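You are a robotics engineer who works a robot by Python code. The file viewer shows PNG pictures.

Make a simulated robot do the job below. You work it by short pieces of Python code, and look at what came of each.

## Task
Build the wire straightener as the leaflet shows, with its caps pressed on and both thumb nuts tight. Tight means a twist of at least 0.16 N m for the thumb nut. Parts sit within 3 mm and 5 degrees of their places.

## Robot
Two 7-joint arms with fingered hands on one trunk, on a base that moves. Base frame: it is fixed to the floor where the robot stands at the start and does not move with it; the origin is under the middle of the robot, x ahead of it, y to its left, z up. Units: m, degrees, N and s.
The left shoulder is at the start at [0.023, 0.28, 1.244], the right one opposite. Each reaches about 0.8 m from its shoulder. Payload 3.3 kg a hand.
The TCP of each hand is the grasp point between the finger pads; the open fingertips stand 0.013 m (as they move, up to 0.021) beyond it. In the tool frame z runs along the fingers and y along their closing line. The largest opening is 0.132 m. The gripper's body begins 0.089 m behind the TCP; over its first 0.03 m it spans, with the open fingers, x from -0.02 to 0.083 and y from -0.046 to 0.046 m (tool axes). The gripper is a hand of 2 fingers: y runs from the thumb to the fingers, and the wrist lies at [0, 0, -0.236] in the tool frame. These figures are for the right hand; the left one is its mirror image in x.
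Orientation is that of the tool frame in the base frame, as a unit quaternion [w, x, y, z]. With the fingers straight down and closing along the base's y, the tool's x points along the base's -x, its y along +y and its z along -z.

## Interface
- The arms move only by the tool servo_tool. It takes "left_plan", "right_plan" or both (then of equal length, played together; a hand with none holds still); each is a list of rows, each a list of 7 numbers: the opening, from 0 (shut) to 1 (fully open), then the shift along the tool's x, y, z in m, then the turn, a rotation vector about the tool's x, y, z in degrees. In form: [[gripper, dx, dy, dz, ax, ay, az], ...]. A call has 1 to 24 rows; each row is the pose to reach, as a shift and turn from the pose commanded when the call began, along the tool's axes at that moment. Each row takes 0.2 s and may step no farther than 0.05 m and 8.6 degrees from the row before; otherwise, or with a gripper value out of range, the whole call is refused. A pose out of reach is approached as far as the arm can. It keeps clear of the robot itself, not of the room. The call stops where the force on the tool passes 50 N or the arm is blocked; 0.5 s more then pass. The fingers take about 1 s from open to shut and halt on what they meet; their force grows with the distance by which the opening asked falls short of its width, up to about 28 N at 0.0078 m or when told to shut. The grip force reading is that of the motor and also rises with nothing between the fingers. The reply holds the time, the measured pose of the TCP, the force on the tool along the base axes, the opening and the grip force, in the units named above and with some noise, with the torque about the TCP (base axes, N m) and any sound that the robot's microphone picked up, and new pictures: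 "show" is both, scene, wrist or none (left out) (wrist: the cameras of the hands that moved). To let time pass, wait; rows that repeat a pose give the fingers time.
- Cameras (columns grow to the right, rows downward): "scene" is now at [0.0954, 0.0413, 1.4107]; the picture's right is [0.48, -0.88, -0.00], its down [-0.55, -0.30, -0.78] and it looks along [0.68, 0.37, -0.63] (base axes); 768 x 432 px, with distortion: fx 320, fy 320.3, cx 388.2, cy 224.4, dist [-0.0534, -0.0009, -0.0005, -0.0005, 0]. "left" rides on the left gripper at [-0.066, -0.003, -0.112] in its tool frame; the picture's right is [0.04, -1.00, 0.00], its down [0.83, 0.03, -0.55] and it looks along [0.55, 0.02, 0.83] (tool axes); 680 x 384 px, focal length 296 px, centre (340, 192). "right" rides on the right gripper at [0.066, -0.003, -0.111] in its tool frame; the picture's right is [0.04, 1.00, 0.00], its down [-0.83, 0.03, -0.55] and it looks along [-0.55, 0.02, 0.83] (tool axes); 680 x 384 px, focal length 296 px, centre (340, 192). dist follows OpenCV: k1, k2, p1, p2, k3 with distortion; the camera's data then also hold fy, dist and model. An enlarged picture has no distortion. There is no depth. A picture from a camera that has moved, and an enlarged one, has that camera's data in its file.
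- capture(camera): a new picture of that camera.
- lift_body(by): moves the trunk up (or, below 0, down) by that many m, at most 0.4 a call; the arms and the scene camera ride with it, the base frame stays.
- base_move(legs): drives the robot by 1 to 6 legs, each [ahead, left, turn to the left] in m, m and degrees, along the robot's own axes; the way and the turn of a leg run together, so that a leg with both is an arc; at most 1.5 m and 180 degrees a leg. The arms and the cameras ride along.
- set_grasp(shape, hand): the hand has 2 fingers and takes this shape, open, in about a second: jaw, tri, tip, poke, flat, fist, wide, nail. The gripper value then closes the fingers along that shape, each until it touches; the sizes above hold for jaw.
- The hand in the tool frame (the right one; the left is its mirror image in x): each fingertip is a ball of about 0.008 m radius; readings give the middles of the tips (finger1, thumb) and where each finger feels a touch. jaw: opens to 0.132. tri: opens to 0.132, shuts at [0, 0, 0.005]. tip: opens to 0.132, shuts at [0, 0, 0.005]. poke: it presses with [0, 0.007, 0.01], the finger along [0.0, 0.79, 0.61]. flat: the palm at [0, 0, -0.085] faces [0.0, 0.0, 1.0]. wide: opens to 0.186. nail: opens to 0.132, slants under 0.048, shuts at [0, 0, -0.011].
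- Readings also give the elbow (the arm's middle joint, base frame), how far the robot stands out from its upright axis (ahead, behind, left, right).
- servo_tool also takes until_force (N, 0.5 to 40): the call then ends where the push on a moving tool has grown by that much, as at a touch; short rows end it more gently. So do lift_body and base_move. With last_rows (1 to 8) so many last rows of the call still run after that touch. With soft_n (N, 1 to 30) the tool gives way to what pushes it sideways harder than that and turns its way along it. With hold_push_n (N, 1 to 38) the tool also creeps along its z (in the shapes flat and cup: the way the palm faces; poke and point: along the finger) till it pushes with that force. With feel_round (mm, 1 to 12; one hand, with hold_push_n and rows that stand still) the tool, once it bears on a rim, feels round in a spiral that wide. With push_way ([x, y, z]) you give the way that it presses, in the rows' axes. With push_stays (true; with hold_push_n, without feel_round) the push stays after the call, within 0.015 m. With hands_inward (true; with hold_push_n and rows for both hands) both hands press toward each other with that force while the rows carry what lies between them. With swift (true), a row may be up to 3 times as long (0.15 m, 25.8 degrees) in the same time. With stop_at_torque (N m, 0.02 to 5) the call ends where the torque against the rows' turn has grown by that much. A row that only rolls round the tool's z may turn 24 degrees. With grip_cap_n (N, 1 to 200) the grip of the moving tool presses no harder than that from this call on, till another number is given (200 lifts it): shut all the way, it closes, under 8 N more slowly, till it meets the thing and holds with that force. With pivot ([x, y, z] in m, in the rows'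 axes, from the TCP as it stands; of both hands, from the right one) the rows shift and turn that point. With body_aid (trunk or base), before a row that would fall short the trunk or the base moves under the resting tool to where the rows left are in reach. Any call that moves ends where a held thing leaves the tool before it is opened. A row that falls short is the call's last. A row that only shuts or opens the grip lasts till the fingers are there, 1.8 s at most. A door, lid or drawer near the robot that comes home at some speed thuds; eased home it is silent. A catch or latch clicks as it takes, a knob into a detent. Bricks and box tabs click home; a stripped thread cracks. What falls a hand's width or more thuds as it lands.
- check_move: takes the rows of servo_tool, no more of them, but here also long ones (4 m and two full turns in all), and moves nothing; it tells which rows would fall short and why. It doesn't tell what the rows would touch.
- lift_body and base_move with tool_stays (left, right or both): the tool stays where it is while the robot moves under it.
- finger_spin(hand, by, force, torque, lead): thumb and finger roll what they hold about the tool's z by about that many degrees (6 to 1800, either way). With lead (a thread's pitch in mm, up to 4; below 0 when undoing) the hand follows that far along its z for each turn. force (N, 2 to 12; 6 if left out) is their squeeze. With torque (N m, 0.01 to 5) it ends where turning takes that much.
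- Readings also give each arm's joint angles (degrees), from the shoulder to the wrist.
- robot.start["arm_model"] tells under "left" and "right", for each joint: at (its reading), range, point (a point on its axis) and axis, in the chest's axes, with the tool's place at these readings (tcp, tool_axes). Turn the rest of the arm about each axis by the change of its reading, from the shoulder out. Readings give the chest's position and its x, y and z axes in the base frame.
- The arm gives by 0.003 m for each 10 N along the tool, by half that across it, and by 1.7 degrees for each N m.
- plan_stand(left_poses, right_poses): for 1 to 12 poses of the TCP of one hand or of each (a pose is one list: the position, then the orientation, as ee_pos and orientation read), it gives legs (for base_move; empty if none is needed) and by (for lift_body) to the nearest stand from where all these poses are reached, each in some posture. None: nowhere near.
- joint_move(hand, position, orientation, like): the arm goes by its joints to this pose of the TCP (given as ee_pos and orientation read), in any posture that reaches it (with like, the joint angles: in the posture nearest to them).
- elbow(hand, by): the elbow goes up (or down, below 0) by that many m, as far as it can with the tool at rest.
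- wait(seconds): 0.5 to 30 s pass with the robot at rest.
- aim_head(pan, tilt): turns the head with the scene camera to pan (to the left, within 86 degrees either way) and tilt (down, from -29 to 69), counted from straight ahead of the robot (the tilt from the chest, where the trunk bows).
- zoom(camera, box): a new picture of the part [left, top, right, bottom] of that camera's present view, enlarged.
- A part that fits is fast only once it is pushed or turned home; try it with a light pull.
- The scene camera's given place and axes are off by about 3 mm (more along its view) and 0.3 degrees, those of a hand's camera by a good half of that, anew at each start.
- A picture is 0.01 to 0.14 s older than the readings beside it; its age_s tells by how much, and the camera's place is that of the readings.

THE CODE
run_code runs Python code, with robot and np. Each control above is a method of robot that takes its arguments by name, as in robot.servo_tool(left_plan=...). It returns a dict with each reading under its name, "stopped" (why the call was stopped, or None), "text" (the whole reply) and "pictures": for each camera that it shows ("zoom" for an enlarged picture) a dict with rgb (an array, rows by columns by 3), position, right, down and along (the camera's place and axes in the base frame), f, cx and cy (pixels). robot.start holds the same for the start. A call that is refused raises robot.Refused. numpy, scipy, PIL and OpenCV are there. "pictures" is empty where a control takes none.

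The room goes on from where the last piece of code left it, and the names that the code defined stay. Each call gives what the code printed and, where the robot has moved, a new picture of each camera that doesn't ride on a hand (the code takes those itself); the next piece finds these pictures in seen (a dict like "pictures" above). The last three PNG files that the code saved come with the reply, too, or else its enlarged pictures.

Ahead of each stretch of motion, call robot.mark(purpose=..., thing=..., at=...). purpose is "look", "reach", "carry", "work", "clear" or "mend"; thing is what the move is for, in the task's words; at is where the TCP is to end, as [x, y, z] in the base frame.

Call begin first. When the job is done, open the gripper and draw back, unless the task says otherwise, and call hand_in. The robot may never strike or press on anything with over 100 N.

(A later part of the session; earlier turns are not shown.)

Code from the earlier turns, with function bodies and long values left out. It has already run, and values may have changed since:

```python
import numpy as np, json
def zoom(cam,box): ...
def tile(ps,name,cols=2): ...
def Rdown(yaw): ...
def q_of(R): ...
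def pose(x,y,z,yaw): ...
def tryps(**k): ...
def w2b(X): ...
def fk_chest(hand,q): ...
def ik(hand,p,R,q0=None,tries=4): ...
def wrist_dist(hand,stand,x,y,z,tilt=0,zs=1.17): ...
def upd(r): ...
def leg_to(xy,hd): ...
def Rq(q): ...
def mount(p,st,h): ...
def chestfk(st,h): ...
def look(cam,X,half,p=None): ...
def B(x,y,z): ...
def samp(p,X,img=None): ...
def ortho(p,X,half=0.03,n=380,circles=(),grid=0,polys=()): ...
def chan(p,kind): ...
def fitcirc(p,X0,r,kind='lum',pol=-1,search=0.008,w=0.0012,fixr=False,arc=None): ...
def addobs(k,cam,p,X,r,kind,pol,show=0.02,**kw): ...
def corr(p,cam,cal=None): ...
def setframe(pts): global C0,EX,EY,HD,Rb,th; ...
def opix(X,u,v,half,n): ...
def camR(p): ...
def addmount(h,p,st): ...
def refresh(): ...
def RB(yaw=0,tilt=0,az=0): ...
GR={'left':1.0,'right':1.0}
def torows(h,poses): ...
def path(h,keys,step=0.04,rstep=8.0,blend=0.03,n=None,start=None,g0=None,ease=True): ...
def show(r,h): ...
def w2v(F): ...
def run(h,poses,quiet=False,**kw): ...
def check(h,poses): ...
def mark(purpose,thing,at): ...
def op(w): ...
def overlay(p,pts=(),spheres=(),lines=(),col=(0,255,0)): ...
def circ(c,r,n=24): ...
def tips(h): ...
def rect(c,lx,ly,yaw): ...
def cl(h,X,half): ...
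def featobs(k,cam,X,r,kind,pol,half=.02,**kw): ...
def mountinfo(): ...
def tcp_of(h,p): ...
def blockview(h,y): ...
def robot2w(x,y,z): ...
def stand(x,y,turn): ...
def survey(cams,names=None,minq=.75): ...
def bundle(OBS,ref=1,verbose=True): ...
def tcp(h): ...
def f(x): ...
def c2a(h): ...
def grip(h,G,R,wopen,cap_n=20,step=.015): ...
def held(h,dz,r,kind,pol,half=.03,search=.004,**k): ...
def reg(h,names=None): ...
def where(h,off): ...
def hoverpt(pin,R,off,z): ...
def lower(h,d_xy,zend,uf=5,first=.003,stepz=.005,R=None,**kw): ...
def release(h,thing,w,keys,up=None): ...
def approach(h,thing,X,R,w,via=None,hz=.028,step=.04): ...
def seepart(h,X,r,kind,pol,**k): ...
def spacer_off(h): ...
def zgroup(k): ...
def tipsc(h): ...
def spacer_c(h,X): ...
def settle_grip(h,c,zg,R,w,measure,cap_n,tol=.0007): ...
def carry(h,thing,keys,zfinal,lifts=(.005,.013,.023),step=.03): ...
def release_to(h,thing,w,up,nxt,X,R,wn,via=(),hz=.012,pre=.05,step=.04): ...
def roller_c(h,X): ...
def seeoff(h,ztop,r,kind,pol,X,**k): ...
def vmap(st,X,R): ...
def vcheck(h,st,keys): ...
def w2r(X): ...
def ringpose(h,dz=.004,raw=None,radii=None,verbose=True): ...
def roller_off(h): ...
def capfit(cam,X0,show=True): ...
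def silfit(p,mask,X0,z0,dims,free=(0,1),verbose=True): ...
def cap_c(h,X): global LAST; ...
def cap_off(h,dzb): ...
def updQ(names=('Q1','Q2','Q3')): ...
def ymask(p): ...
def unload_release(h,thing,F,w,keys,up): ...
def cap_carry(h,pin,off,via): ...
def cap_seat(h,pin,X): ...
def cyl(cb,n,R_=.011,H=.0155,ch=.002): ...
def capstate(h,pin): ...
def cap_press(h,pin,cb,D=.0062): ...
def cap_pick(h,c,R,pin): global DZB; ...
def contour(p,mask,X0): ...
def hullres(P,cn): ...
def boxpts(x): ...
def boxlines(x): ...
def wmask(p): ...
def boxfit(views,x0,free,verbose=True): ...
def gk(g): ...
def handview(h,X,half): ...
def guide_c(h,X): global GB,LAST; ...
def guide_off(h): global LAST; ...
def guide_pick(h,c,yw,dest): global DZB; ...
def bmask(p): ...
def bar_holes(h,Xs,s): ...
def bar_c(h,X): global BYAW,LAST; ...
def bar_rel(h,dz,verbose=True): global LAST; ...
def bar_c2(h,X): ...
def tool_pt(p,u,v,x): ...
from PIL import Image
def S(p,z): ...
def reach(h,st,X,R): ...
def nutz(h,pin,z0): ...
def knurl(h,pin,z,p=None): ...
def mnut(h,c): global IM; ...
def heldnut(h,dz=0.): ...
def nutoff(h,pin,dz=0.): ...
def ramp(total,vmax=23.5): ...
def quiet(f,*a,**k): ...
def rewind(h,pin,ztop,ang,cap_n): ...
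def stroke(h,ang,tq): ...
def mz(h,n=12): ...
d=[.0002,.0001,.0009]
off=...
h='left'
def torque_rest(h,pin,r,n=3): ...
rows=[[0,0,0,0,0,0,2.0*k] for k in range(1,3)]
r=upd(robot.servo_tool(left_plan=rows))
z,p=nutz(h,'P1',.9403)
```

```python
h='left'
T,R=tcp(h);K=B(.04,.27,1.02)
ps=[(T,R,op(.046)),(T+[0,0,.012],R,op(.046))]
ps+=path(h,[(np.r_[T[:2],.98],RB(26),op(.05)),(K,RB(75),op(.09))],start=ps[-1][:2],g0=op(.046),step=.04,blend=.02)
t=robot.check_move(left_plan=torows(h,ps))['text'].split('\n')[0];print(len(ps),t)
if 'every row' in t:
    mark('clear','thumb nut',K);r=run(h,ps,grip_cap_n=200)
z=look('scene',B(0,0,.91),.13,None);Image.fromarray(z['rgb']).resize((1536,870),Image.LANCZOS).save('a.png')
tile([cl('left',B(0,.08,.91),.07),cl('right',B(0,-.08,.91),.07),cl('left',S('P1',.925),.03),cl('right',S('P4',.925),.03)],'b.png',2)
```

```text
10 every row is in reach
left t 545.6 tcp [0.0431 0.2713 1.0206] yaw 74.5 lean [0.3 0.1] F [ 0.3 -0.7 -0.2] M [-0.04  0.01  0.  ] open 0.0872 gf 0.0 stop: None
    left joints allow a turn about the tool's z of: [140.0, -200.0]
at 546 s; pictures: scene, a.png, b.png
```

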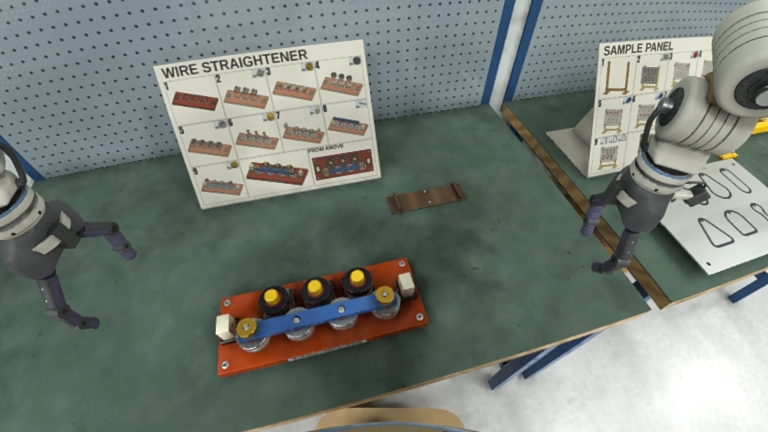

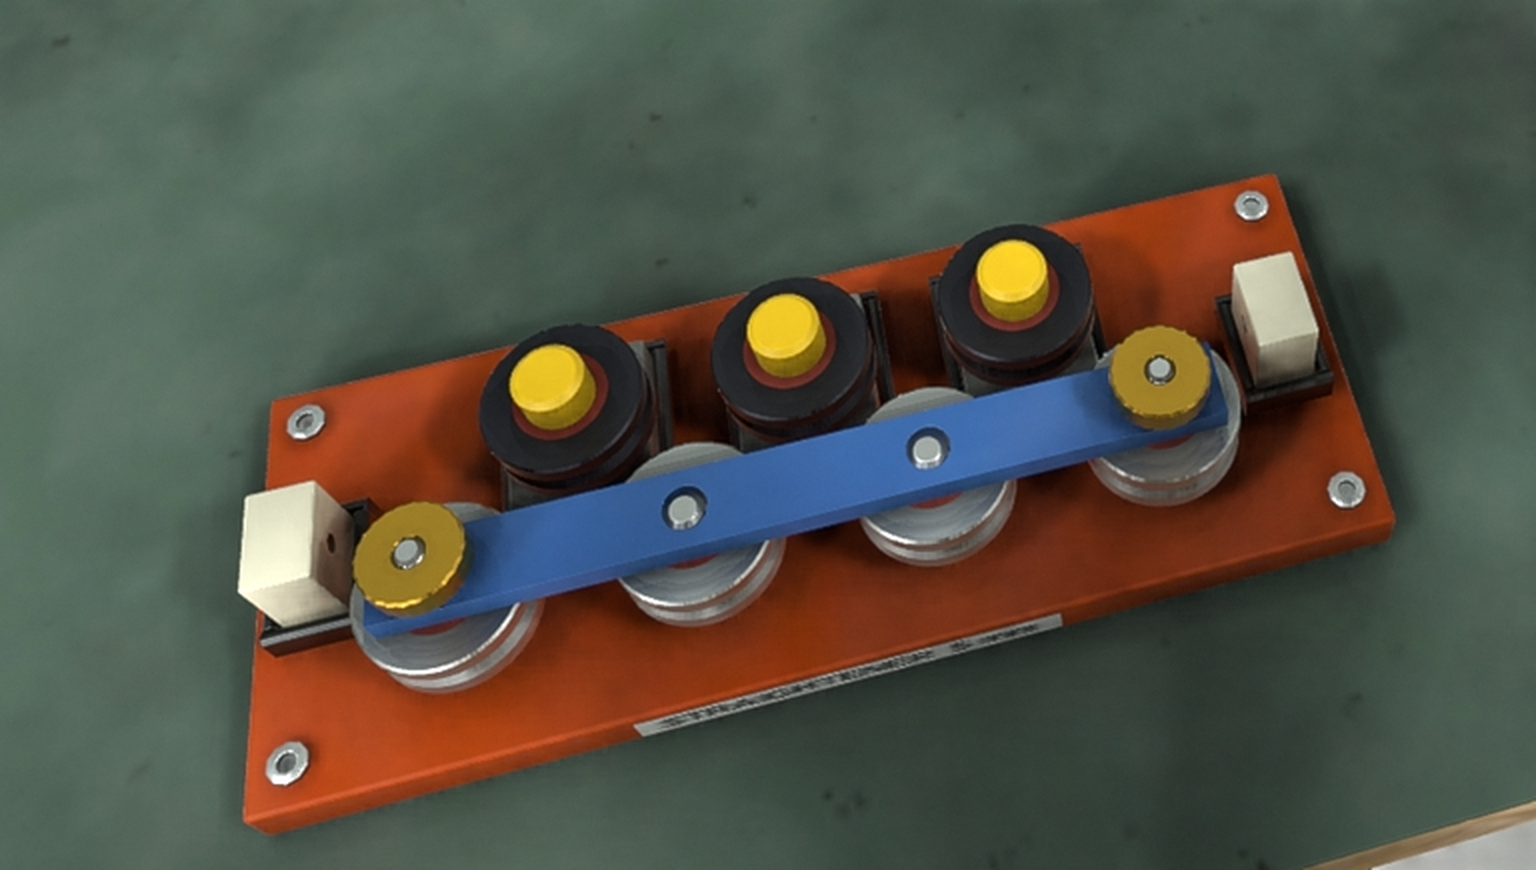

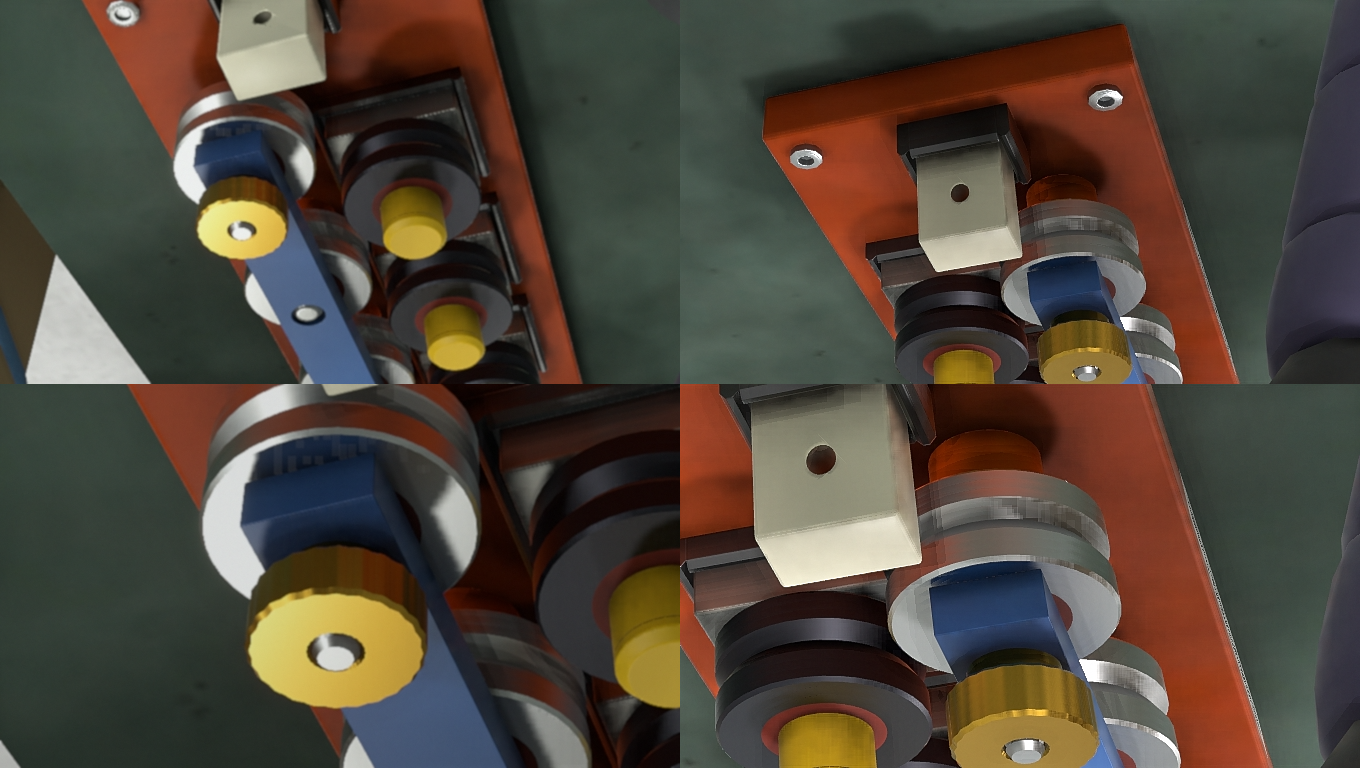

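```python
z=zoom('scene',[140,35,395,215]);Image.fromarray(z['rgb']).resize((1536,int(1536*z['rgb'].shape[0]/z['rgb'].shape[1])),Image.LANCZOS).save('a.png')
ims=[]
for k,zt,rad,kind,pol in(('Q1',.930,.0088,'r',-1),('Q2',.930,.0088,'r',-1),('Q3',.930,.0088,'r',-1),('P1',.9403,.0048,'r',1),('P4',.9403,.0048,'r',1),('P2',.925,.0066,'blue',1),('P3',.925,.0066,'blue',1)):
    X=S(k,zt);p=cl('scene',X,.02);c,rr,q=fitcirc(p,X,rad,kind,pol,search=.003);ims.append(ortho(p,X,.03,380,circles=[(c,rr)]))
    print(k,(w2v(c-X)[:2]*1e3).round(1),round(rr*1e3,1),round(q,2))
tile(ims,'b.png',4)
```

```text
Q1 [-1.  -0.5] 11.0 0.92
Q2 [-0.6 -0.3] 11.0 0.93
Q3 [-0.7 -0.4] 11.0 0.93
P1 [-0.2 -0.4] 4.6 0.6
P4 [ 0.2 -0.2] 4.9 0.83
P2 [ 0.2 -0.8] 6.6 0.97
P3 [ 0.4 -0.7] 6.6 0.97
at 546 s; pictures: a.png, b.png
```

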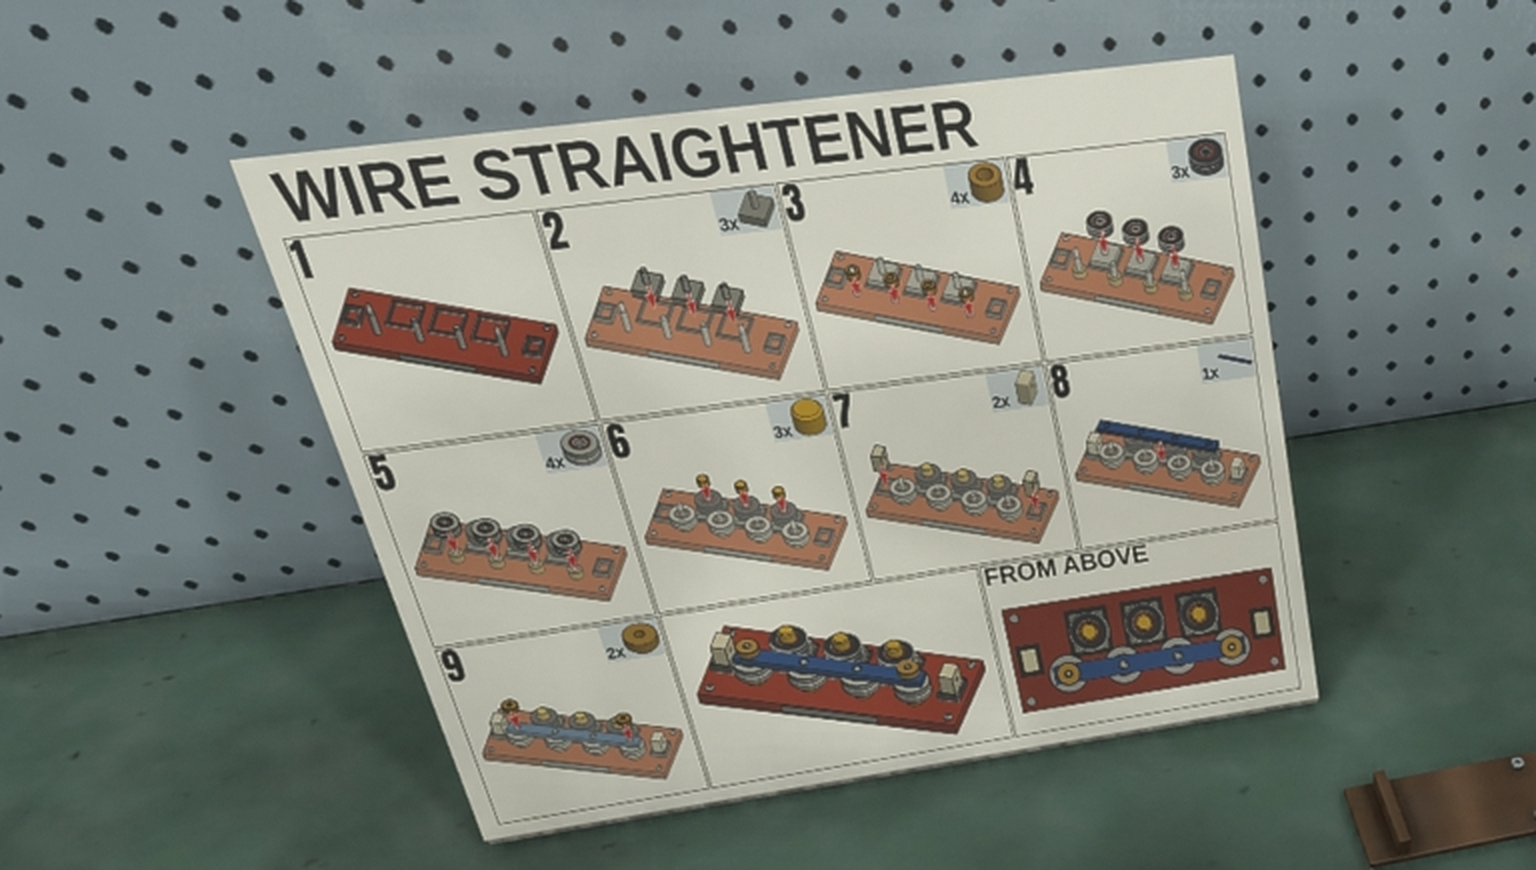

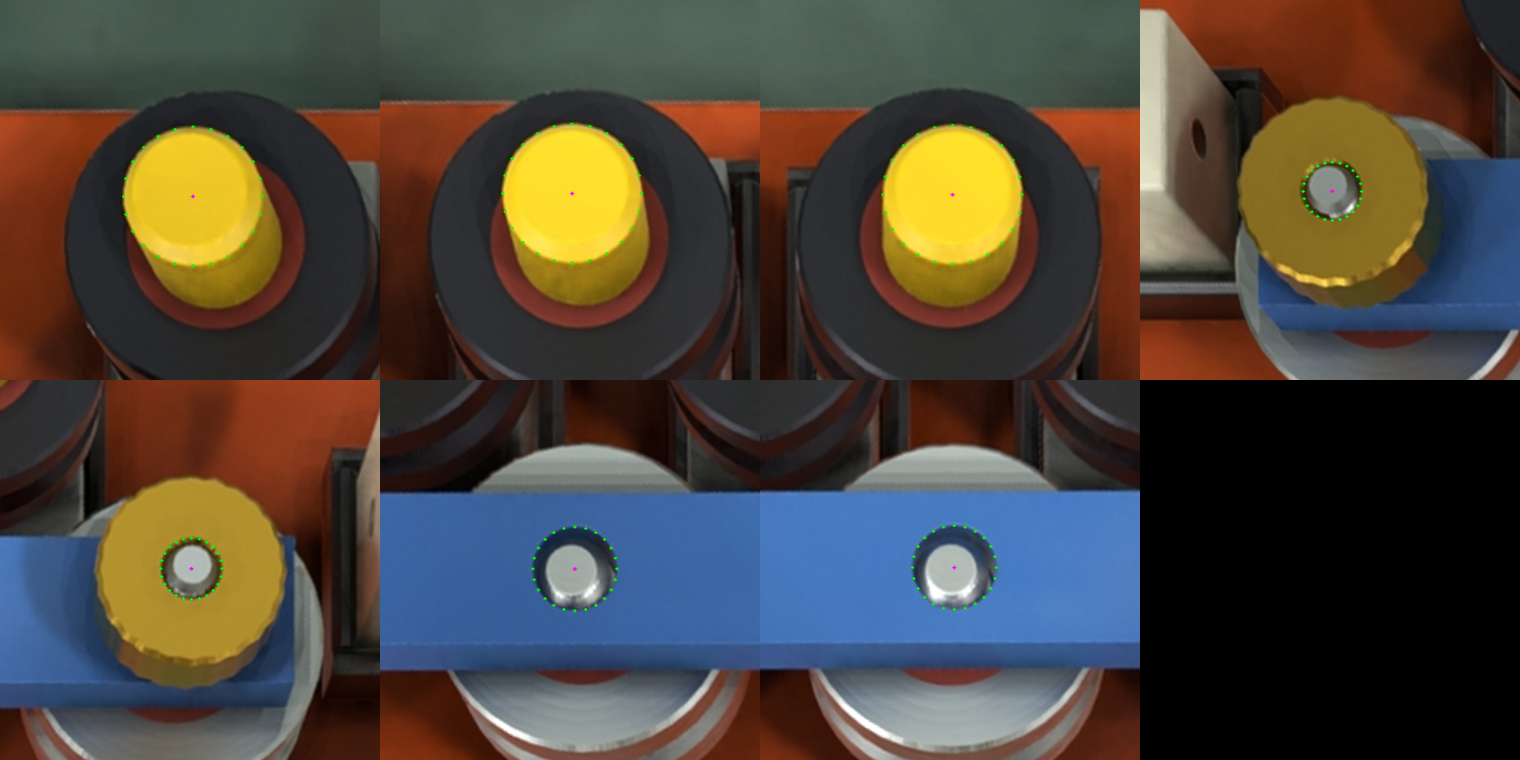

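Request:
hand_in()

```text
Handed in.
```

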